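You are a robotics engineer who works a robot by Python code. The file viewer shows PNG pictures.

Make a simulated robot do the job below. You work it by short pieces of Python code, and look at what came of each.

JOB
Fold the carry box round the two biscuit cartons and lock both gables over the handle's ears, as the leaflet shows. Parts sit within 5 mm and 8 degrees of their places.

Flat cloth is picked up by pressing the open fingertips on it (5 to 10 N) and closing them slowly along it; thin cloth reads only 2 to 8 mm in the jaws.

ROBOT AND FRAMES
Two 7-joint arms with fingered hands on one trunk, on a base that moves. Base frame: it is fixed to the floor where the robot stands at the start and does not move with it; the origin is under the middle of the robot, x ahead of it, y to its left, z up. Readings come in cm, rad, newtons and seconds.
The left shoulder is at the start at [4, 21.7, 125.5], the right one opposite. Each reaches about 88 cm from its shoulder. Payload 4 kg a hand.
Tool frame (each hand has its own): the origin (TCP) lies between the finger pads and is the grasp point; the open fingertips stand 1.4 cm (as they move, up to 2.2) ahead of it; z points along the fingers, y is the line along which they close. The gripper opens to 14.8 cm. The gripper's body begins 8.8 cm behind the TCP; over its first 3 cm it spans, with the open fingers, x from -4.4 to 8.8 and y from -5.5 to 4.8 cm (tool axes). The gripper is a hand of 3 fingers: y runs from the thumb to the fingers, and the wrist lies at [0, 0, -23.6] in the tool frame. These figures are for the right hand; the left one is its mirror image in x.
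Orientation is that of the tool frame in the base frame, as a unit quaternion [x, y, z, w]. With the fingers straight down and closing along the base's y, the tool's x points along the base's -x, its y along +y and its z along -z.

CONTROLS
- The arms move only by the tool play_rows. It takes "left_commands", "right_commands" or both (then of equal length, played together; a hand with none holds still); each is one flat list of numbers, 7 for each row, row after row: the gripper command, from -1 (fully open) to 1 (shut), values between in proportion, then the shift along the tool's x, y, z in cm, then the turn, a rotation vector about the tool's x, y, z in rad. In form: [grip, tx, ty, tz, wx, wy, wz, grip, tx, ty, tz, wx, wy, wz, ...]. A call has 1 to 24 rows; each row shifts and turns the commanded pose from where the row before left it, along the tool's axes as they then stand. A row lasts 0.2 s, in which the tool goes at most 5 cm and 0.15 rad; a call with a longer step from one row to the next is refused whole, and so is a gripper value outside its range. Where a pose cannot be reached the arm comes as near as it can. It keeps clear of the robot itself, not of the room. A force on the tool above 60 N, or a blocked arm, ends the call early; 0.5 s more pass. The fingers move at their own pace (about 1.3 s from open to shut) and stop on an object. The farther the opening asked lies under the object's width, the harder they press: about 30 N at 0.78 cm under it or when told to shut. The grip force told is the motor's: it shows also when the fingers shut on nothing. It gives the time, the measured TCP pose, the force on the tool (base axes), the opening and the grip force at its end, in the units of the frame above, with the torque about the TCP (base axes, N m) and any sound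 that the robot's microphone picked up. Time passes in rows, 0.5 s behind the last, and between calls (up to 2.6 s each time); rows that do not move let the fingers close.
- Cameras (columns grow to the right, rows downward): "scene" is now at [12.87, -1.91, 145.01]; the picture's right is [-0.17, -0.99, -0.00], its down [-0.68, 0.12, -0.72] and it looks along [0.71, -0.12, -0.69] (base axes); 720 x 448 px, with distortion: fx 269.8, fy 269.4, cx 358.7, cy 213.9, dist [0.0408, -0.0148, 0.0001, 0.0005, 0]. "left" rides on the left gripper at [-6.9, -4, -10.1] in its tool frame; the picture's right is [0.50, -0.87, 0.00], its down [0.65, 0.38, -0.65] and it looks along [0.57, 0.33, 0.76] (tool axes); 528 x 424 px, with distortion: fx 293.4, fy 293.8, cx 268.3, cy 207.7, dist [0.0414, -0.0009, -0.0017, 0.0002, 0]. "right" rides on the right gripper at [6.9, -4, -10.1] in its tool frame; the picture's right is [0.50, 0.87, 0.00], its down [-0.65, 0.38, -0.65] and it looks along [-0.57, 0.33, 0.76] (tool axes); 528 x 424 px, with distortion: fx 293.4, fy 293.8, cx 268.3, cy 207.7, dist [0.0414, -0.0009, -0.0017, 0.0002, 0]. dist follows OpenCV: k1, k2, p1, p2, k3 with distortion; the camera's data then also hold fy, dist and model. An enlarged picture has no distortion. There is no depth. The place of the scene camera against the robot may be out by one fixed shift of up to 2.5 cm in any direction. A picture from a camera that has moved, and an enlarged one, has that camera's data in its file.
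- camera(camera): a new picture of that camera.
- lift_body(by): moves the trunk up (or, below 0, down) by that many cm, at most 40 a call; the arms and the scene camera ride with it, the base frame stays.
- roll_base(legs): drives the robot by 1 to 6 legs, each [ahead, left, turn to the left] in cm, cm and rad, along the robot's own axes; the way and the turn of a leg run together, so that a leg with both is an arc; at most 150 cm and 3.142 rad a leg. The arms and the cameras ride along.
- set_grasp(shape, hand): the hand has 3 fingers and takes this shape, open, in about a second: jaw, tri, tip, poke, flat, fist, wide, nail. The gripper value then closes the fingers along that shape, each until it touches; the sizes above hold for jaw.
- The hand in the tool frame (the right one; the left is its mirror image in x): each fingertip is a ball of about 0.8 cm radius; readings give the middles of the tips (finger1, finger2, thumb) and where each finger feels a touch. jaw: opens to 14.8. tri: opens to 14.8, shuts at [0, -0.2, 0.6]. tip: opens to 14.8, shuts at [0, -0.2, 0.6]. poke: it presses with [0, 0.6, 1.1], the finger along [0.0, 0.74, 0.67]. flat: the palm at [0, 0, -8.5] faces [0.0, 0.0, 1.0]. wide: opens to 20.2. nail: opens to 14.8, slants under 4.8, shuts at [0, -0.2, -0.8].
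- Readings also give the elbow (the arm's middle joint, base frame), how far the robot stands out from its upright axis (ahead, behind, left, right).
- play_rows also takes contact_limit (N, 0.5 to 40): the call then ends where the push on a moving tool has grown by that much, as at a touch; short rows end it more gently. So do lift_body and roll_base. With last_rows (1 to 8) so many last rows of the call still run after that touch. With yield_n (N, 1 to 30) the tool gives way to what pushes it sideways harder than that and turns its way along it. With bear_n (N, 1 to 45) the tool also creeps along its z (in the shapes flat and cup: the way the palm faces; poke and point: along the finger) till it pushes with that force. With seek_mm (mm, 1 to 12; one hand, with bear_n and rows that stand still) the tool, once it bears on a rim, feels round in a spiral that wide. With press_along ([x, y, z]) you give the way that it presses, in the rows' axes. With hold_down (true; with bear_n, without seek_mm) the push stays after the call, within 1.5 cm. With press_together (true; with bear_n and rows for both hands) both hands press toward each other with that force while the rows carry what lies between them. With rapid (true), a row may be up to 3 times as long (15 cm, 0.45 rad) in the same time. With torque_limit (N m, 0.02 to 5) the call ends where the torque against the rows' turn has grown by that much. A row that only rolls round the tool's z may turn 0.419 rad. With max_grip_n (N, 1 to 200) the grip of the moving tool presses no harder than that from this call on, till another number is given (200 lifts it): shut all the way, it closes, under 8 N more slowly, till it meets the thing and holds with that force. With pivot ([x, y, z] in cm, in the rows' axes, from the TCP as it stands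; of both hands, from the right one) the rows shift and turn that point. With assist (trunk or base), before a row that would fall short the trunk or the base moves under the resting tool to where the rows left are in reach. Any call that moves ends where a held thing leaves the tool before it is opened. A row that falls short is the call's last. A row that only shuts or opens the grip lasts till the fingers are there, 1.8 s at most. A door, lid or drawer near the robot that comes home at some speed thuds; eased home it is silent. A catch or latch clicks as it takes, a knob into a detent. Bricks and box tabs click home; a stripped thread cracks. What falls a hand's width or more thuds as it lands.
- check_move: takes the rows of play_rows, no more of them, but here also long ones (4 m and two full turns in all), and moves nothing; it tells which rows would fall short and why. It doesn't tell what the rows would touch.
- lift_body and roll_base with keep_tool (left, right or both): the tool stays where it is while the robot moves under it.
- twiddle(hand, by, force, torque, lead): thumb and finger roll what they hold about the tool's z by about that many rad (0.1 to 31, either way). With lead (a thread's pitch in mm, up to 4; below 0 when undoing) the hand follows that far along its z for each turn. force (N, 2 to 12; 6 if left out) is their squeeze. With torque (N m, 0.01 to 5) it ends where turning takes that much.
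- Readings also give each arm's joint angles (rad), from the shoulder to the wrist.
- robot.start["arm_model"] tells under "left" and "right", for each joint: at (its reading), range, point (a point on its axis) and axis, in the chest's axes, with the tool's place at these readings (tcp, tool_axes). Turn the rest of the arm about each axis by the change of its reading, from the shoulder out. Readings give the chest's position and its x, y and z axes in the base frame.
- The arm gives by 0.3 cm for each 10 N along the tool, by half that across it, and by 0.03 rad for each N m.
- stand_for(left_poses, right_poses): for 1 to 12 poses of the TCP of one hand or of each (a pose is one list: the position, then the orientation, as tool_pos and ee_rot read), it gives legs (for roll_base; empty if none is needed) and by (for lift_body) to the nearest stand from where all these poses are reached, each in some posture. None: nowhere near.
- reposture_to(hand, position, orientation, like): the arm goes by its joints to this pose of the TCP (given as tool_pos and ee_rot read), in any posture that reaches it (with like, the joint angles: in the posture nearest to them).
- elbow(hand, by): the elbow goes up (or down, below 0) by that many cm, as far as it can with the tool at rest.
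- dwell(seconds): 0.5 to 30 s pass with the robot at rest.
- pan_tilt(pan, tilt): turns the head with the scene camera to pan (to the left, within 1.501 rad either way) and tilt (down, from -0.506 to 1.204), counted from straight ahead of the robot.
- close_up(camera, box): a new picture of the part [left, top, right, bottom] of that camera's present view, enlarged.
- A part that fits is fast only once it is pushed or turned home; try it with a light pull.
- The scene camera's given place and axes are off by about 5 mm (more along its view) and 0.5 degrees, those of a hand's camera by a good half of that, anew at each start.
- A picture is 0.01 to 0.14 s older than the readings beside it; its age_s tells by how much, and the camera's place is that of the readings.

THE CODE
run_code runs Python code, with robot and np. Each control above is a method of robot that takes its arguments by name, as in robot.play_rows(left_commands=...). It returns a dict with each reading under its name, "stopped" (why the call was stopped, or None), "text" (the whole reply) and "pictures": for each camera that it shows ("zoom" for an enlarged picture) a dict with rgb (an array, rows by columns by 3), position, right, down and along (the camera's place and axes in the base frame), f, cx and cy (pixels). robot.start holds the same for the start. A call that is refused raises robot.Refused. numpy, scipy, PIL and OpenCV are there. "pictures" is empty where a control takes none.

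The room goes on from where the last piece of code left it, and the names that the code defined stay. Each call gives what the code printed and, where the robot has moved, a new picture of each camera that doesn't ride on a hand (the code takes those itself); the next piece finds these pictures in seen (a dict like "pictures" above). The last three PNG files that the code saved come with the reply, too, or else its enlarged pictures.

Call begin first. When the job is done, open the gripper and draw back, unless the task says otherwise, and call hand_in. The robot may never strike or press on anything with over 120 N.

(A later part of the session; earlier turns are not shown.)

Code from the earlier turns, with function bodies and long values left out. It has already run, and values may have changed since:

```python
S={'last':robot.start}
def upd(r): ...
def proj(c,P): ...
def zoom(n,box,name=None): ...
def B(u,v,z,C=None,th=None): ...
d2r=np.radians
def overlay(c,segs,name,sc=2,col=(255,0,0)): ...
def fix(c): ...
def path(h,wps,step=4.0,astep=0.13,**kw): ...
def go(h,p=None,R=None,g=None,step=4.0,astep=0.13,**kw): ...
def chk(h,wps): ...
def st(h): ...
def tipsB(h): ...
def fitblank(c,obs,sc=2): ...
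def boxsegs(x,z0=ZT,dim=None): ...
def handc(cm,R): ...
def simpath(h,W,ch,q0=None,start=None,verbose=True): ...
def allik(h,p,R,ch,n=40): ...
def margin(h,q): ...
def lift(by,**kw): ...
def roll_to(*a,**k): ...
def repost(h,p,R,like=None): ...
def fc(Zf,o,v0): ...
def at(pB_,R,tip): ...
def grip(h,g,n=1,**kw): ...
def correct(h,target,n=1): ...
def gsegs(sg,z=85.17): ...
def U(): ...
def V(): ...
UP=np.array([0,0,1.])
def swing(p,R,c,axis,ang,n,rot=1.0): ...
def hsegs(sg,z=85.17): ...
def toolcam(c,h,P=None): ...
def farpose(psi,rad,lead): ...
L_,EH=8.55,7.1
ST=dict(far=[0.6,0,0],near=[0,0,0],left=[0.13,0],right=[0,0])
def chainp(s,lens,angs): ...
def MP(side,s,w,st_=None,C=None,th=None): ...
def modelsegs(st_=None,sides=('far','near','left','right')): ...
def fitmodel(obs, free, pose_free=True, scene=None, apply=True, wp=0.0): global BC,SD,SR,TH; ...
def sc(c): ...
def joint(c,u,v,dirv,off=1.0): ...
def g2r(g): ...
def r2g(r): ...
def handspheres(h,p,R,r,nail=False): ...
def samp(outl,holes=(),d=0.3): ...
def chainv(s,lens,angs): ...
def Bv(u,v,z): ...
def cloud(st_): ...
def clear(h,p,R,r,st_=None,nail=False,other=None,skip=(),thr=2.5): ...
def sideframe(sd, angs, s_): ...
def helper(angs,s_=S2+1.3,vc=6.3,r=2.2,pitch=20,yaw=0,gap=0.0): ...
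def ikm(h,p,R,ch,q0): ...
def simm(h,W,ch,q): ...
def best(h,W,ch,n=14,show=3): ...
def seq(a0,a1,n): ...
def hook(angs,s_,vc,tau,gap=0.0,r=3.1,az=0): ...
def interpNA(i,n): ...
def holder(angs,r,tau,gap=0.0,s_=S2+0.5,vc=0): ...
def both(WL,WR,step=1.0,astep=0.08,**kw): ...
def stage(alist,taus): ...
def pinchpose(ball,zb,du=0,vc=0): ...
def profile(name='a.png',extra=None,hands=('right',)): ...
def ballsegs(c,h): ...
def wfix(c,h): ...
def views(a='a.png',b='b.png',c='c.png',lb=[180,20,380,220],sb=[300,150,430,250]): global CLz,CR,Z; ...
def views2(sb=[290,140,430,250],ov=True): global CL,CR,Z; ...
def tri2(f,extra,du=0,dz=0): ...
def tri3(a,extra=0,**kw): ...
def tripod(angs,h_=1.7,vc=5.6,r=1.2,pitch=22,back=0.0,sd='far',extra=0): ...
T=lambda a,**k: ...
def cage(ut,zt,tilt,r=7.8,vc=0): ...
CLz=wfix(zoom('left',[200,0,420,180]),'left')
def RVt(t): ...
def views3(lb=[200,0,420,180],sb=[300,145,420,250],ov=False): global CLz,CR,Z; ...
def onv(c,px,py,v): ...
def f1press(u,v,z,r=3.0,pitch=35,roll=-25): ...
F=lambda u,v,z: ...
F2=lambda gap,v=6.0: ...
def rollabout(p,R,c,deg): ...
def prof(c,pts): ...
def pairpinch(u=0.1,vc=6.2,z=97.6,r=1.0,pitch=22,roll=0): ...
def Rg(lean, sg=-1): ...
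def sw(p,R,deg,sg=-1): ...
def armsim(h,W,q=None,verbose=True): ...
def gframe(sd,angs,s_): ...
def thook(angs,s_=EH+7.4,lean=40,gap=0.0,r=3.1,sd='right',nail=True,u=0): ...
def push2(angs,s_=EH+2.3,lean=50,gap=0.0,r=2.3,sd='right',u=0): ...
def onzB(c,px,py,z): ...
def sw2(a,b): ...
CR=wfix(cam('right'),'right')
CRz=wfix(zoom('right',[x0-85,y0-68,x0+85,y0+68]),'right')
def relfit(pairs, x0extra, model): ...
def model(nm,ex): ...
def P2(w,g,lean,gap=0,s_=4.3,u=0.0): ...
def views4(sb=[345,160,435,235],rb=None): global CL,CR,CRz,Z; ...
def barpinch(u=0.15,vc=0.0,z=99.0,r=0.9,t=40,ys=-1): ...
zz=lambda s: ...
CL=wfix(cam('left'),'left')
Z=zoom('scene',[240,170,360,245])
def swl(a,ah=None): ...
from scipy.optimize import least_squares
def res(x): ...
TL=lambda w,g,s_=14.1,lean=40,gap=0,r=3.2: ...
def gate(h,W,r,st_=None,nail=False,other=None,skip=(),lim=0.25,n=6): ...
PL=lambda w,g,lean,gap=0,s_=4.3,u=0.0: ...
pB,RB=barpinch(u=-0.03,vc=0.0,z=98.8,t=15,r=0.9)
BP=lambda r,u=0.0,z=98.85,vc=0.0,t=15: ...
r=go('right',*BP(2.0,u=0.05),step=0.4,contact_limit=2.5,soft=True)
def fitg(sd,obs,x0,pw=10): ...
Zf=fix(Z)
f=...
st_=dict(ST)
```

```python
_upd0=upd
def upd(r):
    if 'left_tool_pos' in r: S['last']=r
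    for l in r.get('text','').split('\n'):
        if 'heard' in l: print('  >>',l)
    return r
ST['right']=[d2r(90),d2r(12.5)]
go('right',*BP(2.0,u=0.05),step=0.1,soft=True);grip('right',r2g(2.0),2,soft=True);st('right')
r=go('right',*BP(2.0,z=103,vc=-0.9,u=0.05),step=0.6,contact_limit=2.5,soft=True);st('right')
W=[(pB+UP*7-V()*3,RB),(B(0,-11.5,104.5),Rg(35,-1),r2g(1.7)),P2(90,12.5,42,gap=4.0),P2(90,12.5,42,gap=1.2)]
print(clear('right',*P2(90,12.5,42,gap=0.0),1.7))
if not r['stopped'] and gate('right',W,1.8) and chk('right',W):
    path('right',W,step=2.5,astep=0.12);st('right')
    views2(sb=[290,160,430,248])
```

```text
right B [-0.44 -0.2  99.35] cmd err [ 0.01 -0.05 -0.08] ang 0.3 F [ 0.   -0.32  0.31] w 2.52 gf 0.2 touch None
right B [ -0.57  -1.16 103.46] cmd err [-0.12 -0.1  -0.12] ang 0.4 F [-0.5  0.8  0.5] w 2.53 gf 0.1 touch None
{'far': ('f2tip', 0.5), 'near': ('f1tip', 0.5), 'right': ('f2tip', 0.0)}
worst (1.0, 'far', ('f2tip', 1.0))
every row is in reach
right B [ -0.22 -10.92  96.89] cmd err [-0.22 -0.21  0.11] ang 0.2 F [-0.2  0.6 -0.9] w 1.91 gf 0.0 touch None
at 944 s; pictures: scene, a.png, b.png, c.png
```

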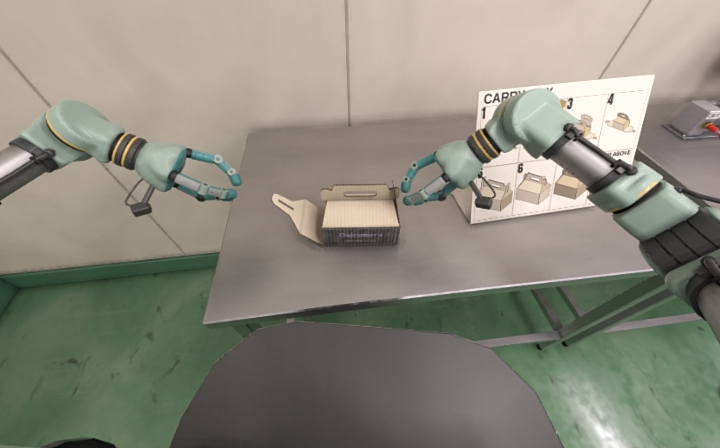

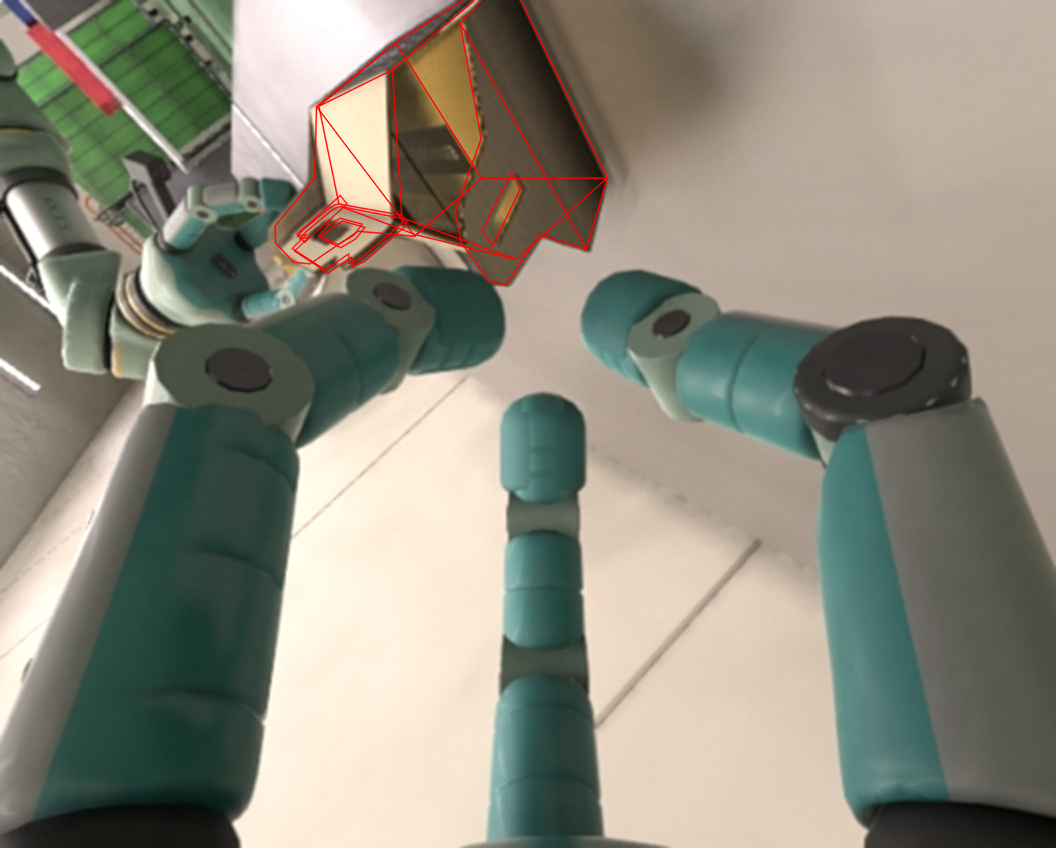

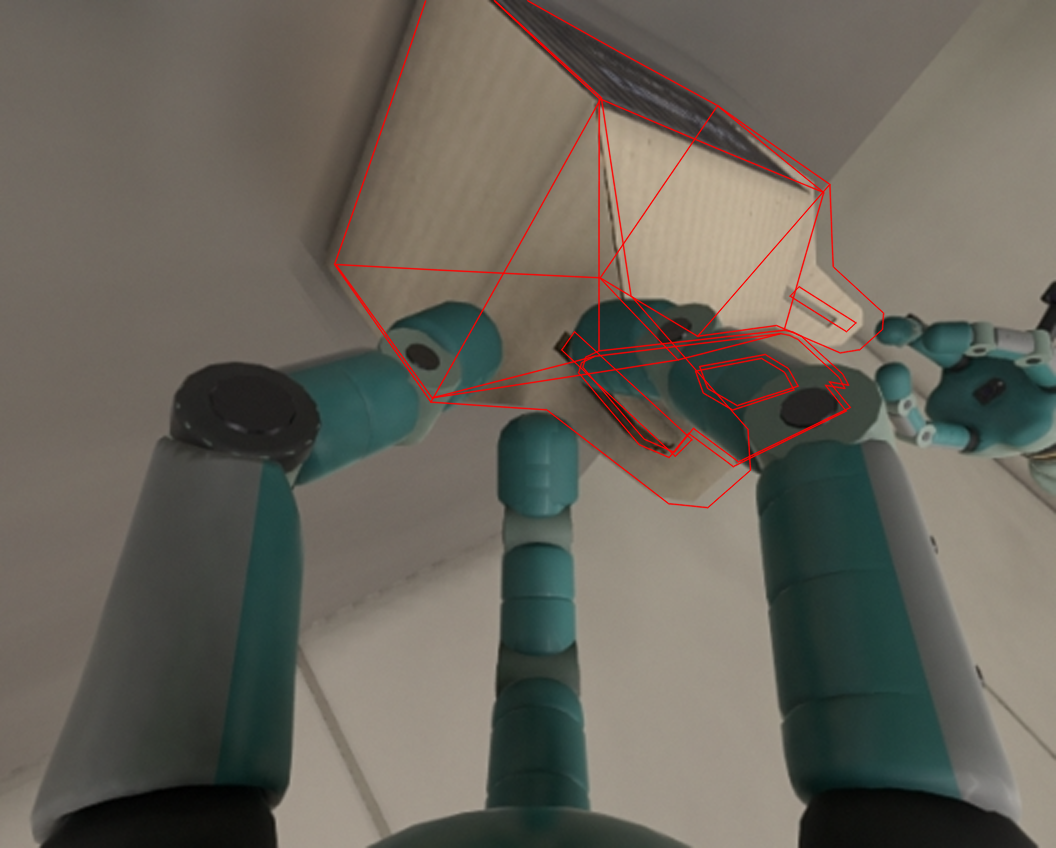

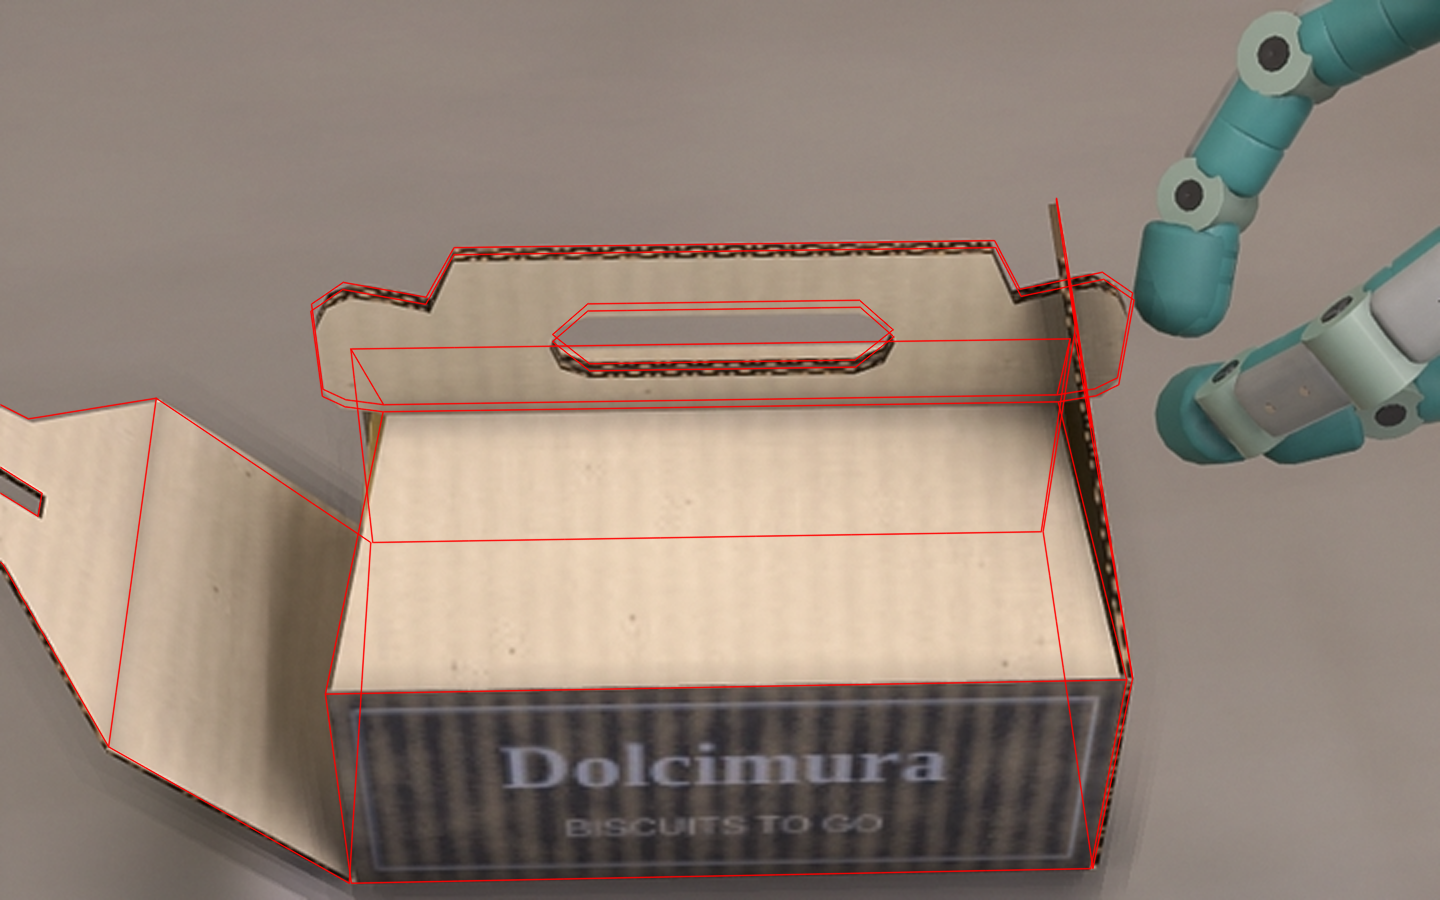

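```python
ST['right']=[d2r(90),d2r(13.2)]
r=path('right',[P2(90,13.2,42,gap=0.1,u=0.17)],step=0.2,contact_limit=1.5,soft=True);st('right');print(tipsB('right'))
W=[PL(49,0,68,gap=4),PL(49,0,68,gap=0.8)]
for a in[(49,0,68),(60,2,62),(72,4,54),(80,5,49),(84,6,47)]:
    st_=dict(ST);st_['left']=[d2r(a[0]),d2r(a[1])];print(a,clear('left',*PL(*a),1.7,st_))
if gate('left',W,1.7) and chk('left',W):
    path('left',W,step=1.5);st('left')
    r=path('left',[PL(49,0,68),PL(55,1,65),PL(60,2,62),PL(66,3,58),PL(72,4,54),PL(78,5,50)],step=0.6,contact_limit=4,soft=True);st('left');st('right')
    views2(sb=[290,160,430,248])
```

```text
right B [ 0.17 -9.55 96.43] cmd err [ 0.    0.02 -0.11] ang 0.2 F [ 0.2 -0.2  0.6] w 1.91 gf 0.1 touch None
[[ -1.32  -8.52  96.58]
 [  1.73  -8.51  96.52]
 [  0.2  -10.56  94.79]]
(49, 0, 68) {'left': ('f1tip', -0.0)}
(60, 2, 62) {'left': ('f1tip', -0.0)}
(72, 4, 54) {'left': ('f1tip', 0.0)}
(80, 5, 49) {'far': ('f2tip', 2.1), 'near': ('f1tip', 2.1), 'left': ('f1tip', 0.0)}
(84, 6, 47) {'far': ('f2tip', 1.3), 'near': ('f1tip', 1.3), 'left': ('f1tip', 0.0)}
worst (0.8, 'left', ('f1tip', 0.8))
every row is in reach
left B [-0.12 18.27 92.28] cmd err [-0.12  0.08  0.2 ] ang 0.2 F [ 0.1  0.3 -0.5] w 2.02 gf 0.1 touch None
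left B [ 0.06 12.65 96.07] cmd err [0.06 0.2  0.08] ang 0.1 F [-0.3  0.5 -0.7] w 2.01 gf 0.1 touch None
right B [ 0.18 -9.6  96.44] cmd err [ 0.01 -0.03 -0.1 ] ang 0.2 F [ 0.  -0.6 -0.2] w 1.91 gf 0.1 touch None
at 952 s; pictures: scene, a.png, b.png, c.png
```

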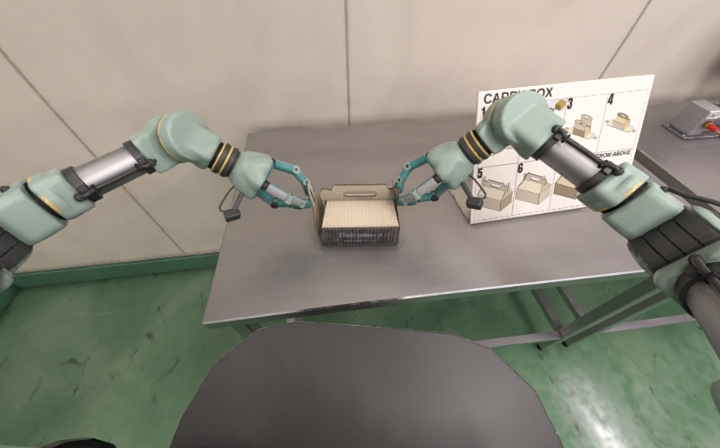

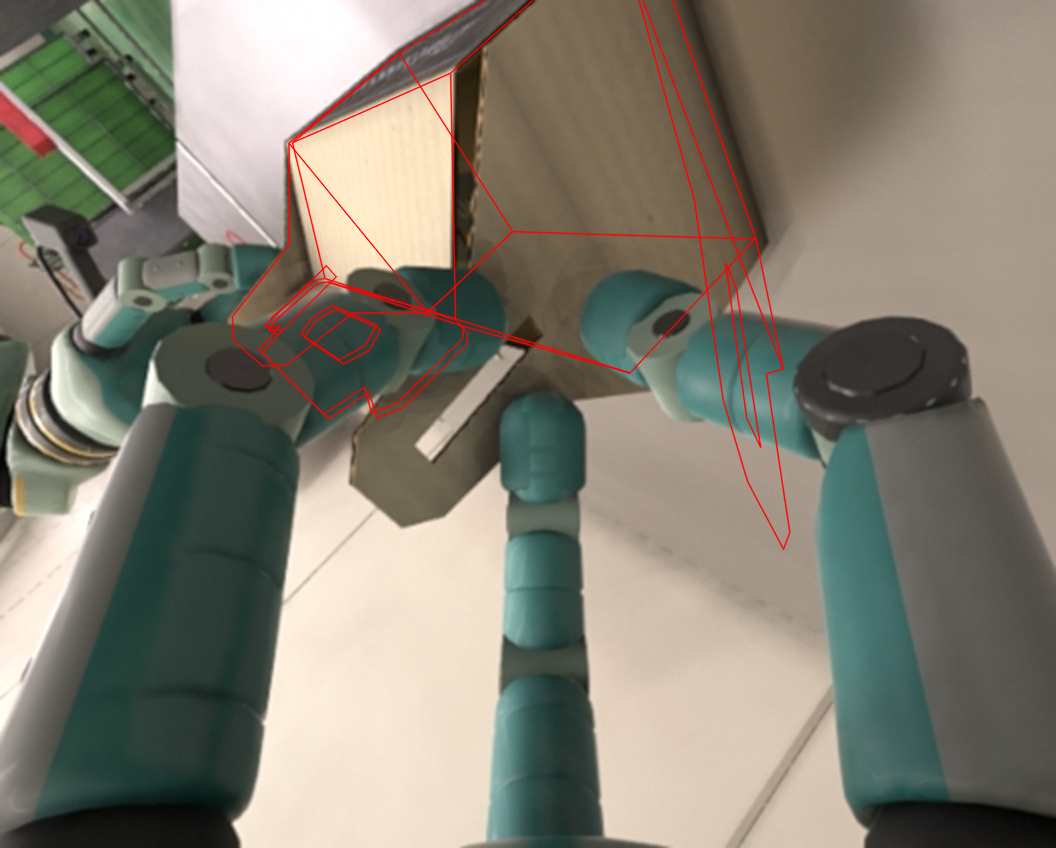

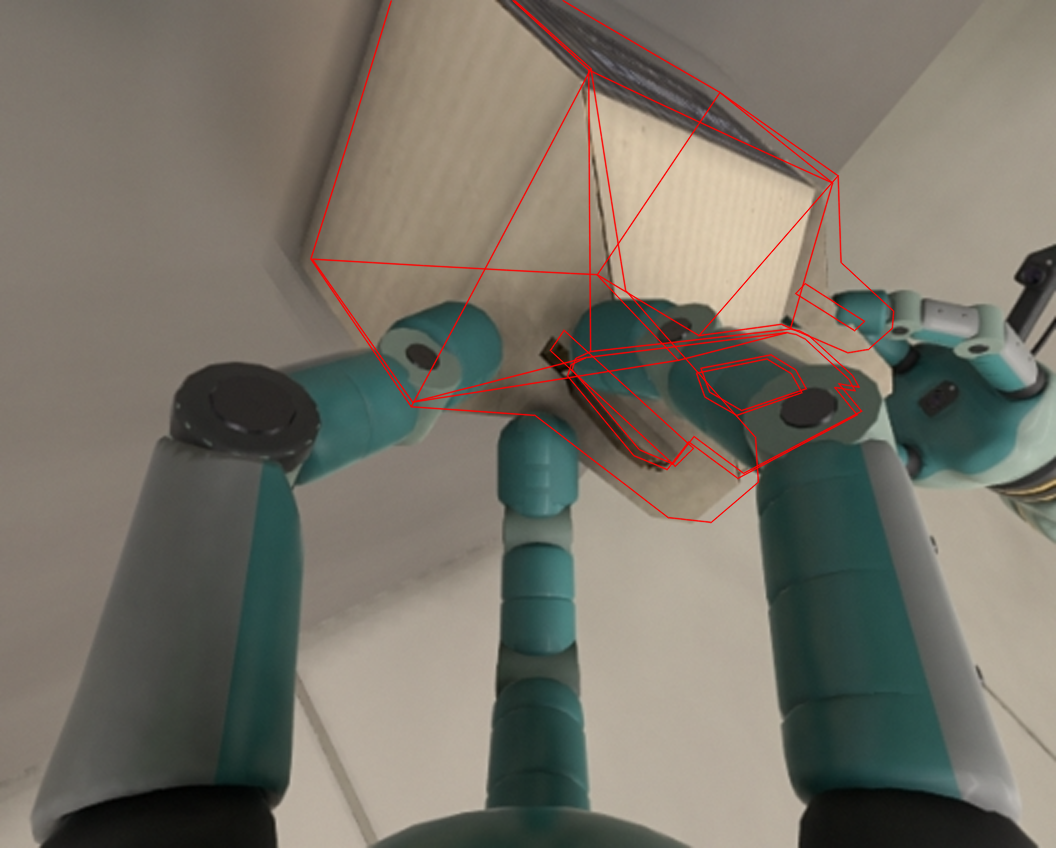

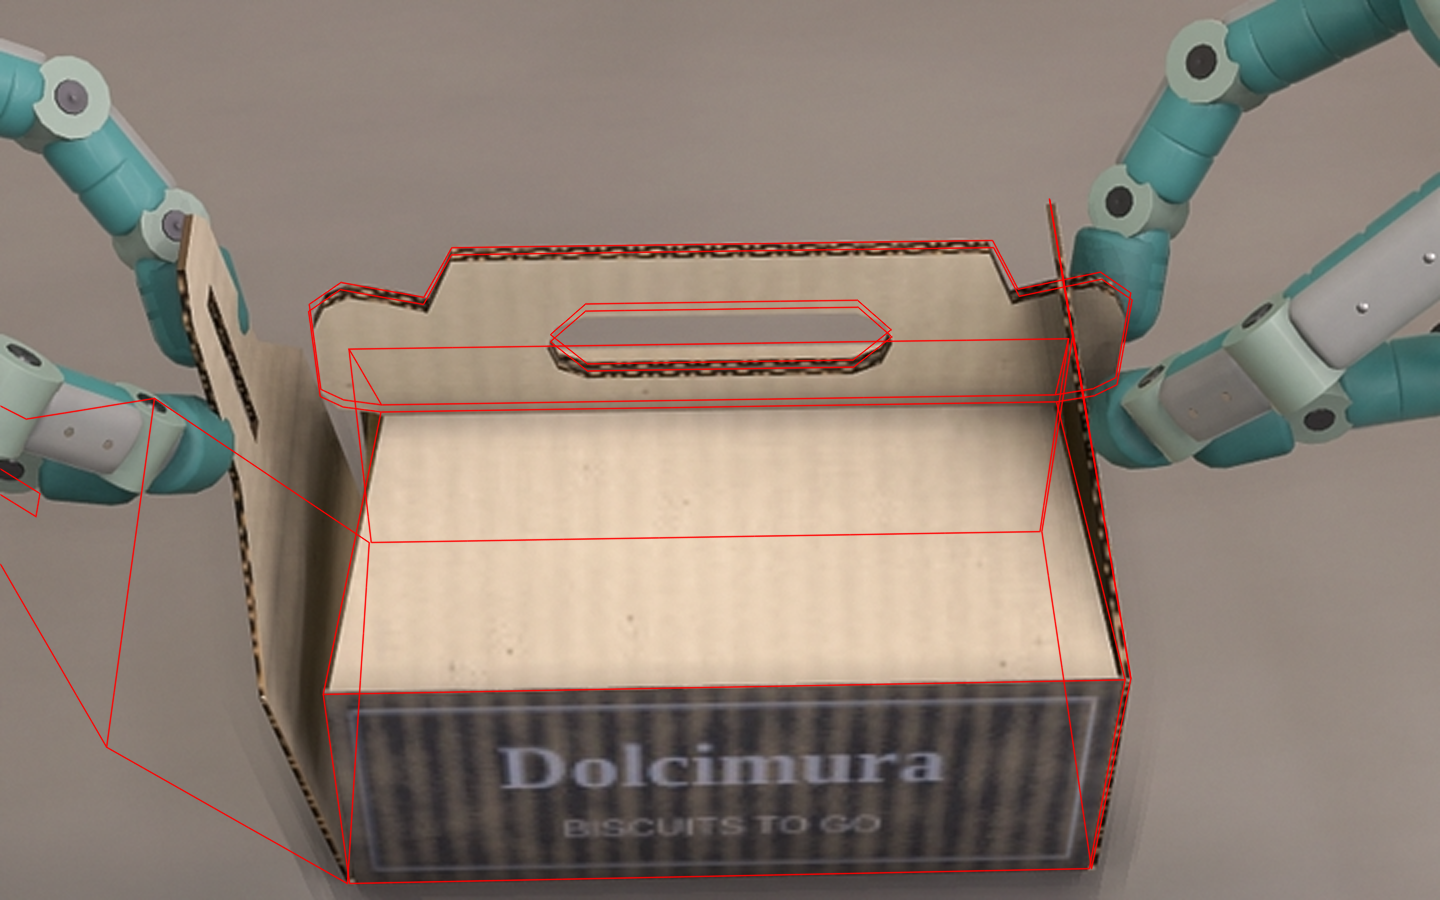

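```python
def look(sb=[300,165,420,240]):
    global CLz,CRz,Z,CL
    CLz=wfix(zoom('left',[160,120,330,256]),'left');overlay(CLz,[],'a.png')
    CRz=wfix(zoom('right',[230,140,400,276]),'right');overlay(CRz,[],'b.png')
    Z=zoom('scene',sb);overlay(fix(Z),[],'c.png')
r=path('left',[PL(82,5.5,48),PL(85,6,47)],step=0.25,contact_limit=2.5,soft=True);upd(robot.dwell(seconds=0.5));st('left');st('right')
look()
```

```text
left B [-0.06 11.03 96.37] cmd err [-0.06  0.02  0.04] ang 0.3 F [-0.16  0.14 -0.13] w 2.01 gf 0.1 touch None
right B [ 0.18 -9.6  96.44] cmd err [ 0.01 -0.03 -0.1 ] ang 0.2 F [ 0.06  0.06 -0.17] w 1.91 gf 0.0 touch None
at 954 s; pictures: scene, a.png, b.png, c.png
```

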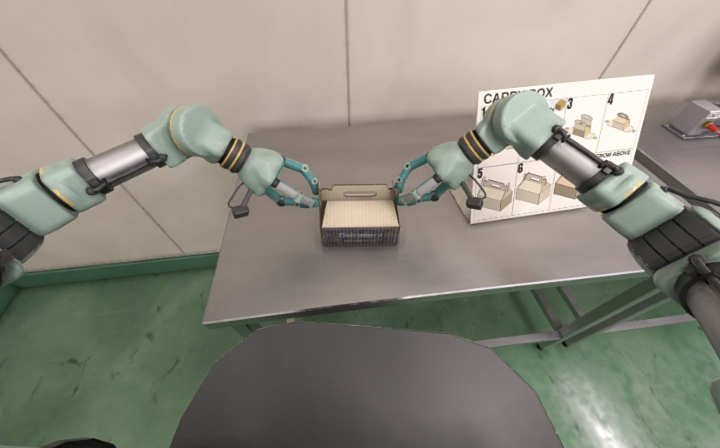

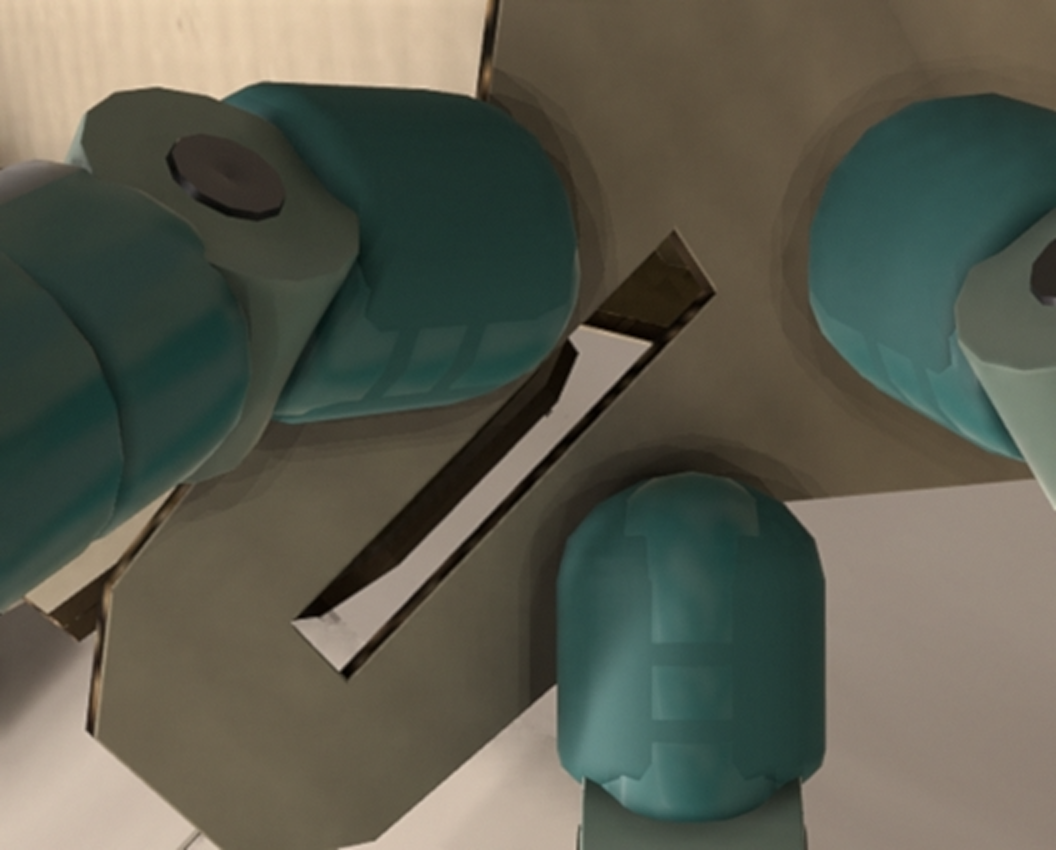

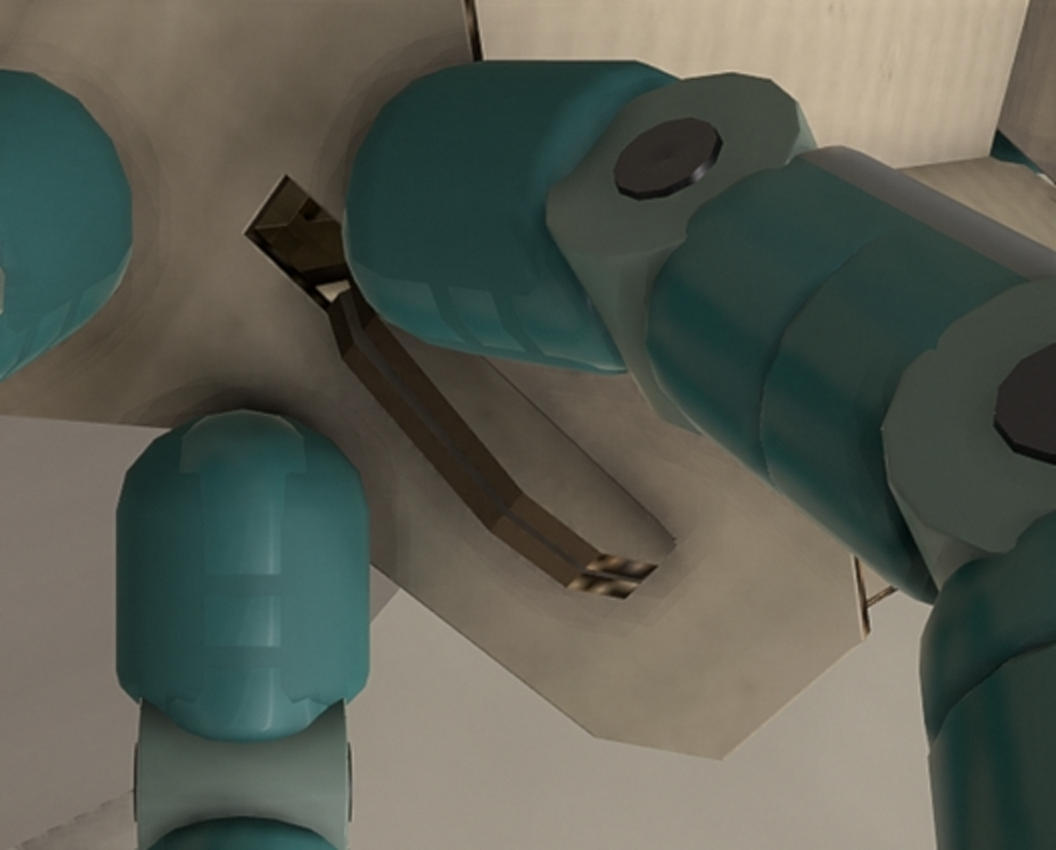

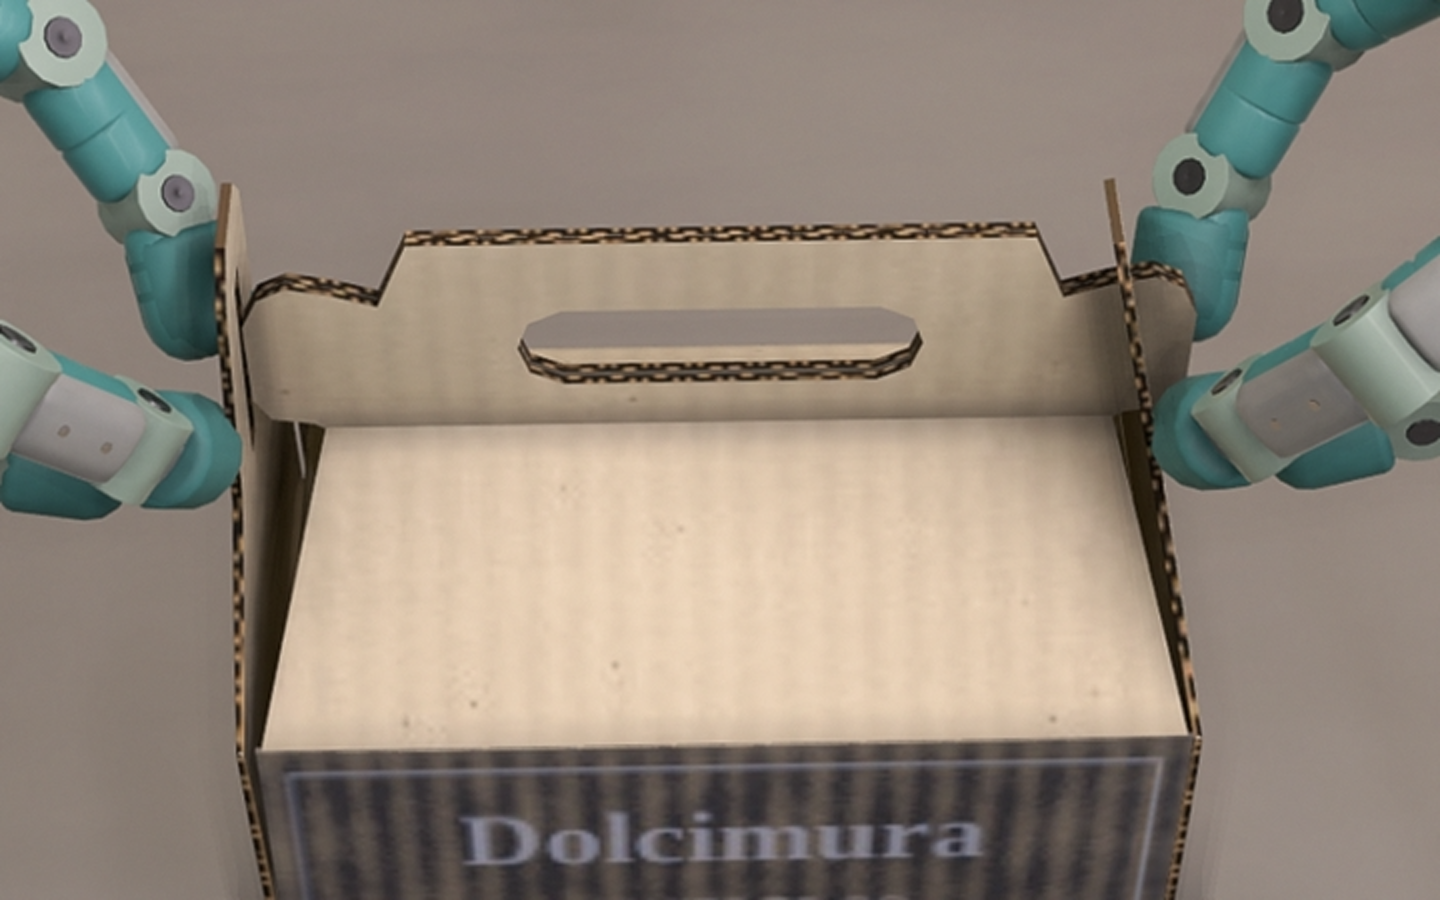

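```python
r=path('left',[PL(88.5,6.5,46)],step=0.15,contact_limit=2.5,soft=True);upd(robot.dwell(seconds=0.5));st('left');st('right')
look()
```

```text
left B [ 0.22 10.13 96.43] cmd err [ 0.22 -0.15  0.01] ang 0.2 F [-0.53  0.67  0.22] w 2.01 gf 0.0 touch [[-1.25, 1.15, 1.52], None, None]
right B [ 0.18 -9.6  96.44] cmd err [ 0.01 -0.03 -0.1 ] ang 0.2 F [ 0.04 -0.1  -0.15] w 1.91 gf 0.1 touch None
at 956 s; pictures: scene, a.png, b.png, c.png
```

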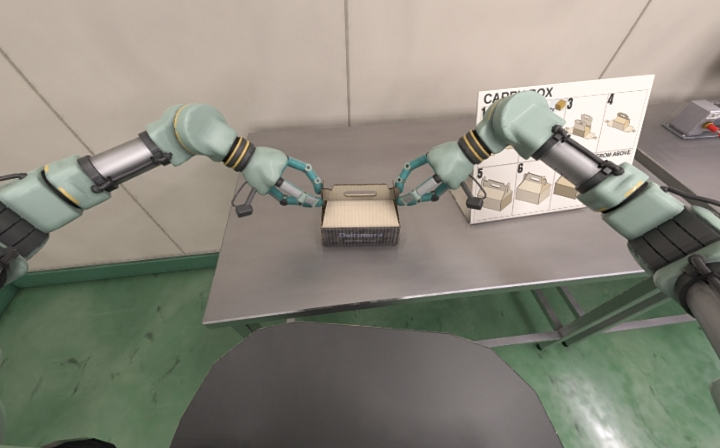

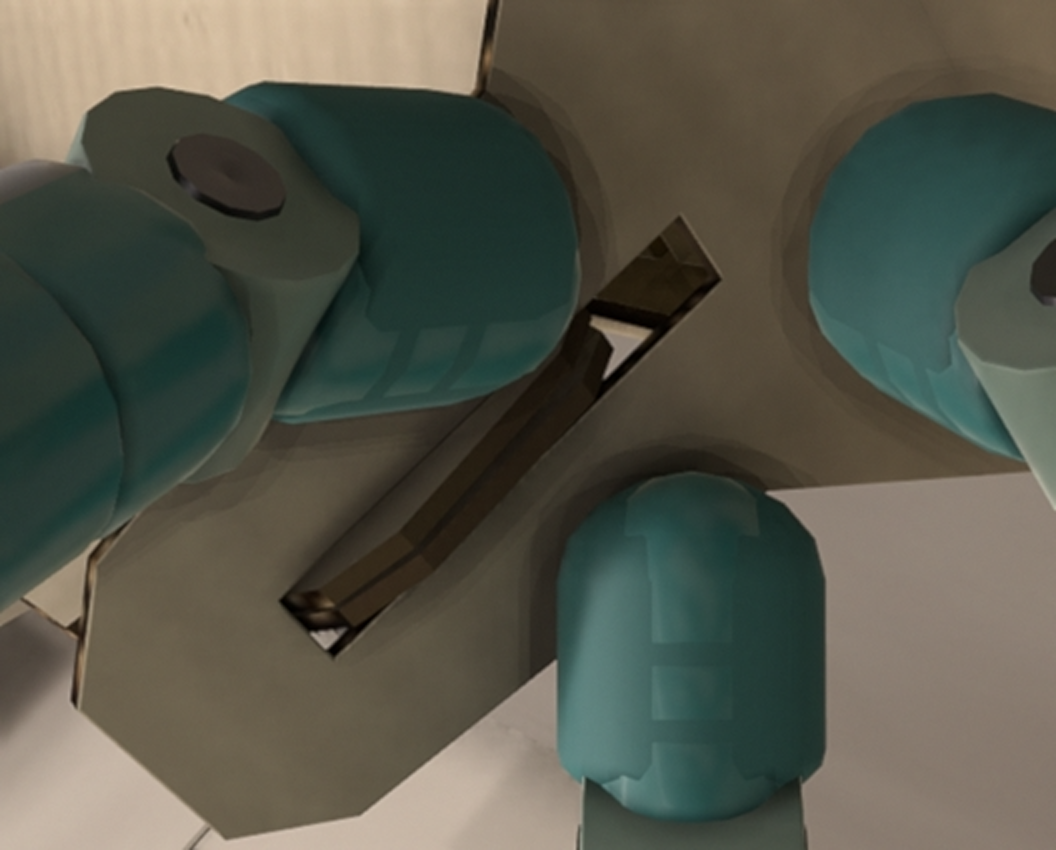

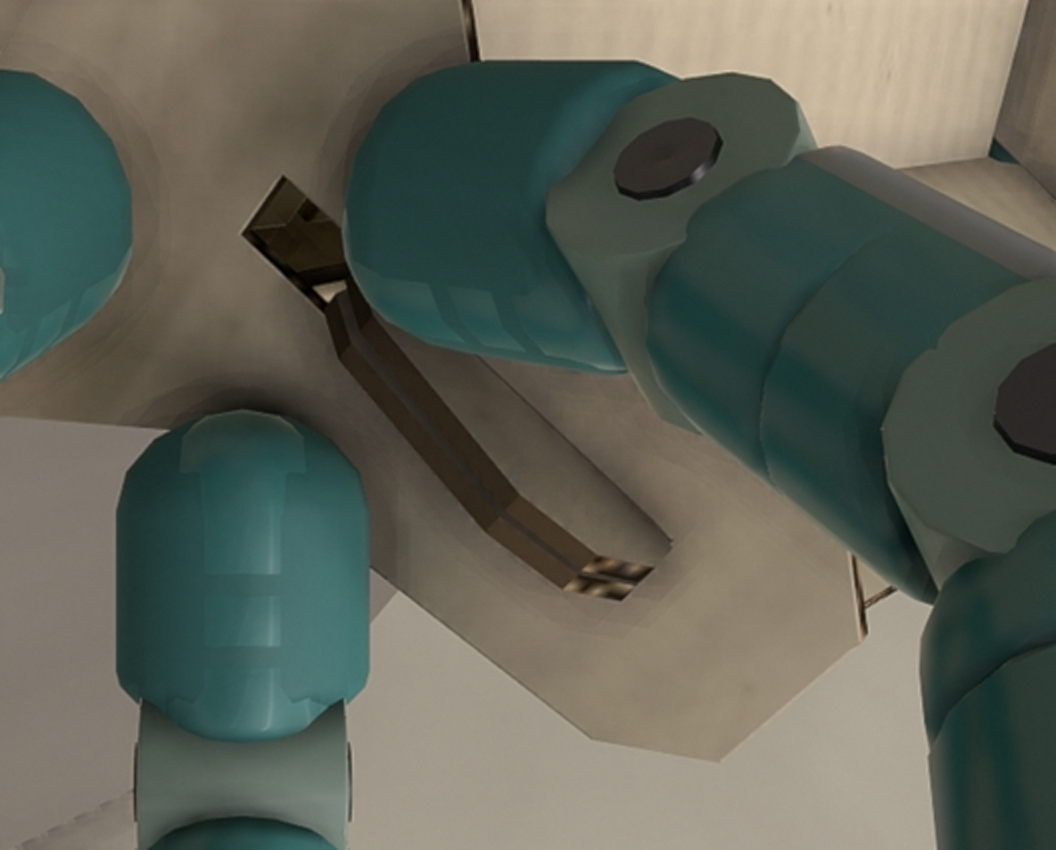

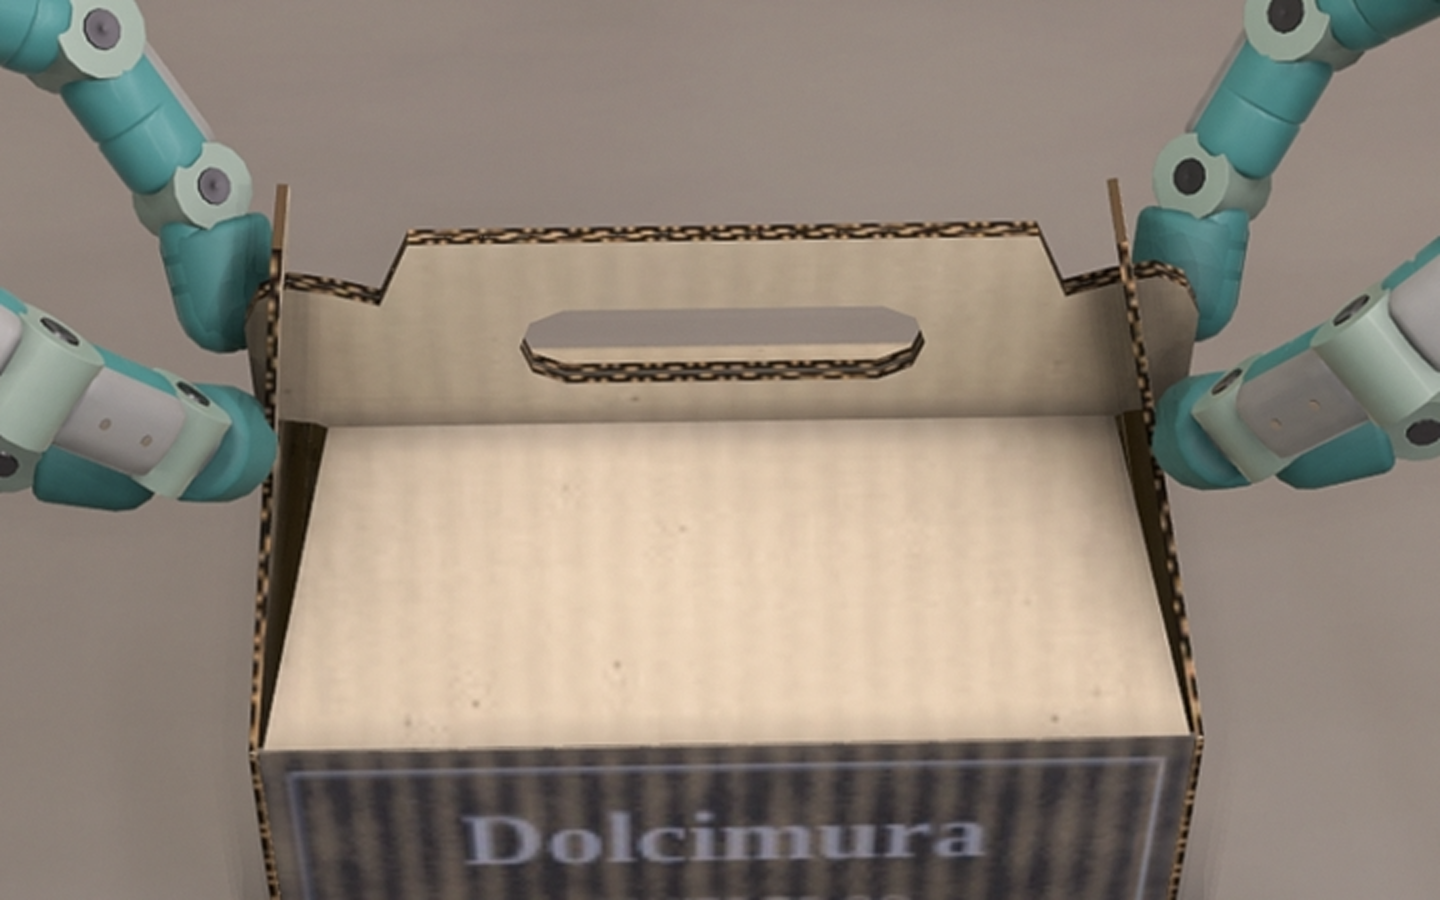

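```python
for a in[(90,8,45.5),(90,11,45),(90,14,44)]:
    r=path('left',[PL(*a,u=-0.05)],step=0.1,contact_limit=5,soft=True);upd(robot.dwell(seconds=0.5));st('left');st('right')
    if r['stopped'] or np.linalg.norm(S['last']['left_mean force'])>5: break
look()
```

```text
>> heard: click, click
left B [-0.12  9.79 96.56] cmd err [-0.07 -0.08  0.11] ang 0.3 F [0.47 2.08 0.15] w 2.01 gf 0.0 touch [[-1.26, 1.34, 1.46], [1.18, 1.16, 1.53], None]
right B [ 0.21 -9.6  96.3 ] cmd err [ 0.04 -0.02 -0.24] ang 0.2 F [-0.51 -1.95 -0.09] w 1.88 gf 0.0 touch [[1.19, 1.31, 1.52], [-1.22, 1.18, 1.65], None]
  >> heard: click
left B [-0.05  9.73 96.64] cmd err [-0.    0.09  0.17] ang 0.4 F [ 0.51  2.77 -0.36] w 2.05 gf 0.0 touch [[-1.18, 1.13, 1.5], [1.2, 1.16, 1.45], None]
right B [ 0.07 -9.64 96.44] cmd err [-0.1  -0.06 -0.1 ] ang 0.2 F [-1.21 -2.1   1.08] w 1.95 gf 0.1 touch [[1.17, 1.22, 1.48], None, None]
left B [ 0.09  9.62 96.76] cmd err [0.14 0.21 0.28] ang 0.3 F [-0.58  4.16  1.13] w 2.01 gf 0.1 touch [[-1.27, 1.17, 1.52], [1.19, 1.17, 1.48], None]
right B [ 0.15 -9.75 96.48] cmd err [-0.02 -0.18 -0.06] ang 0.3 F [-0.04 -3.41  1.35] w 1.99 gf 0.0 touch [[1.21, 1.23, 1.48], [-1.12, 1.19, 1.59], None]
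at 962 s; pictures: scene, a.png, b.png, c.png
```

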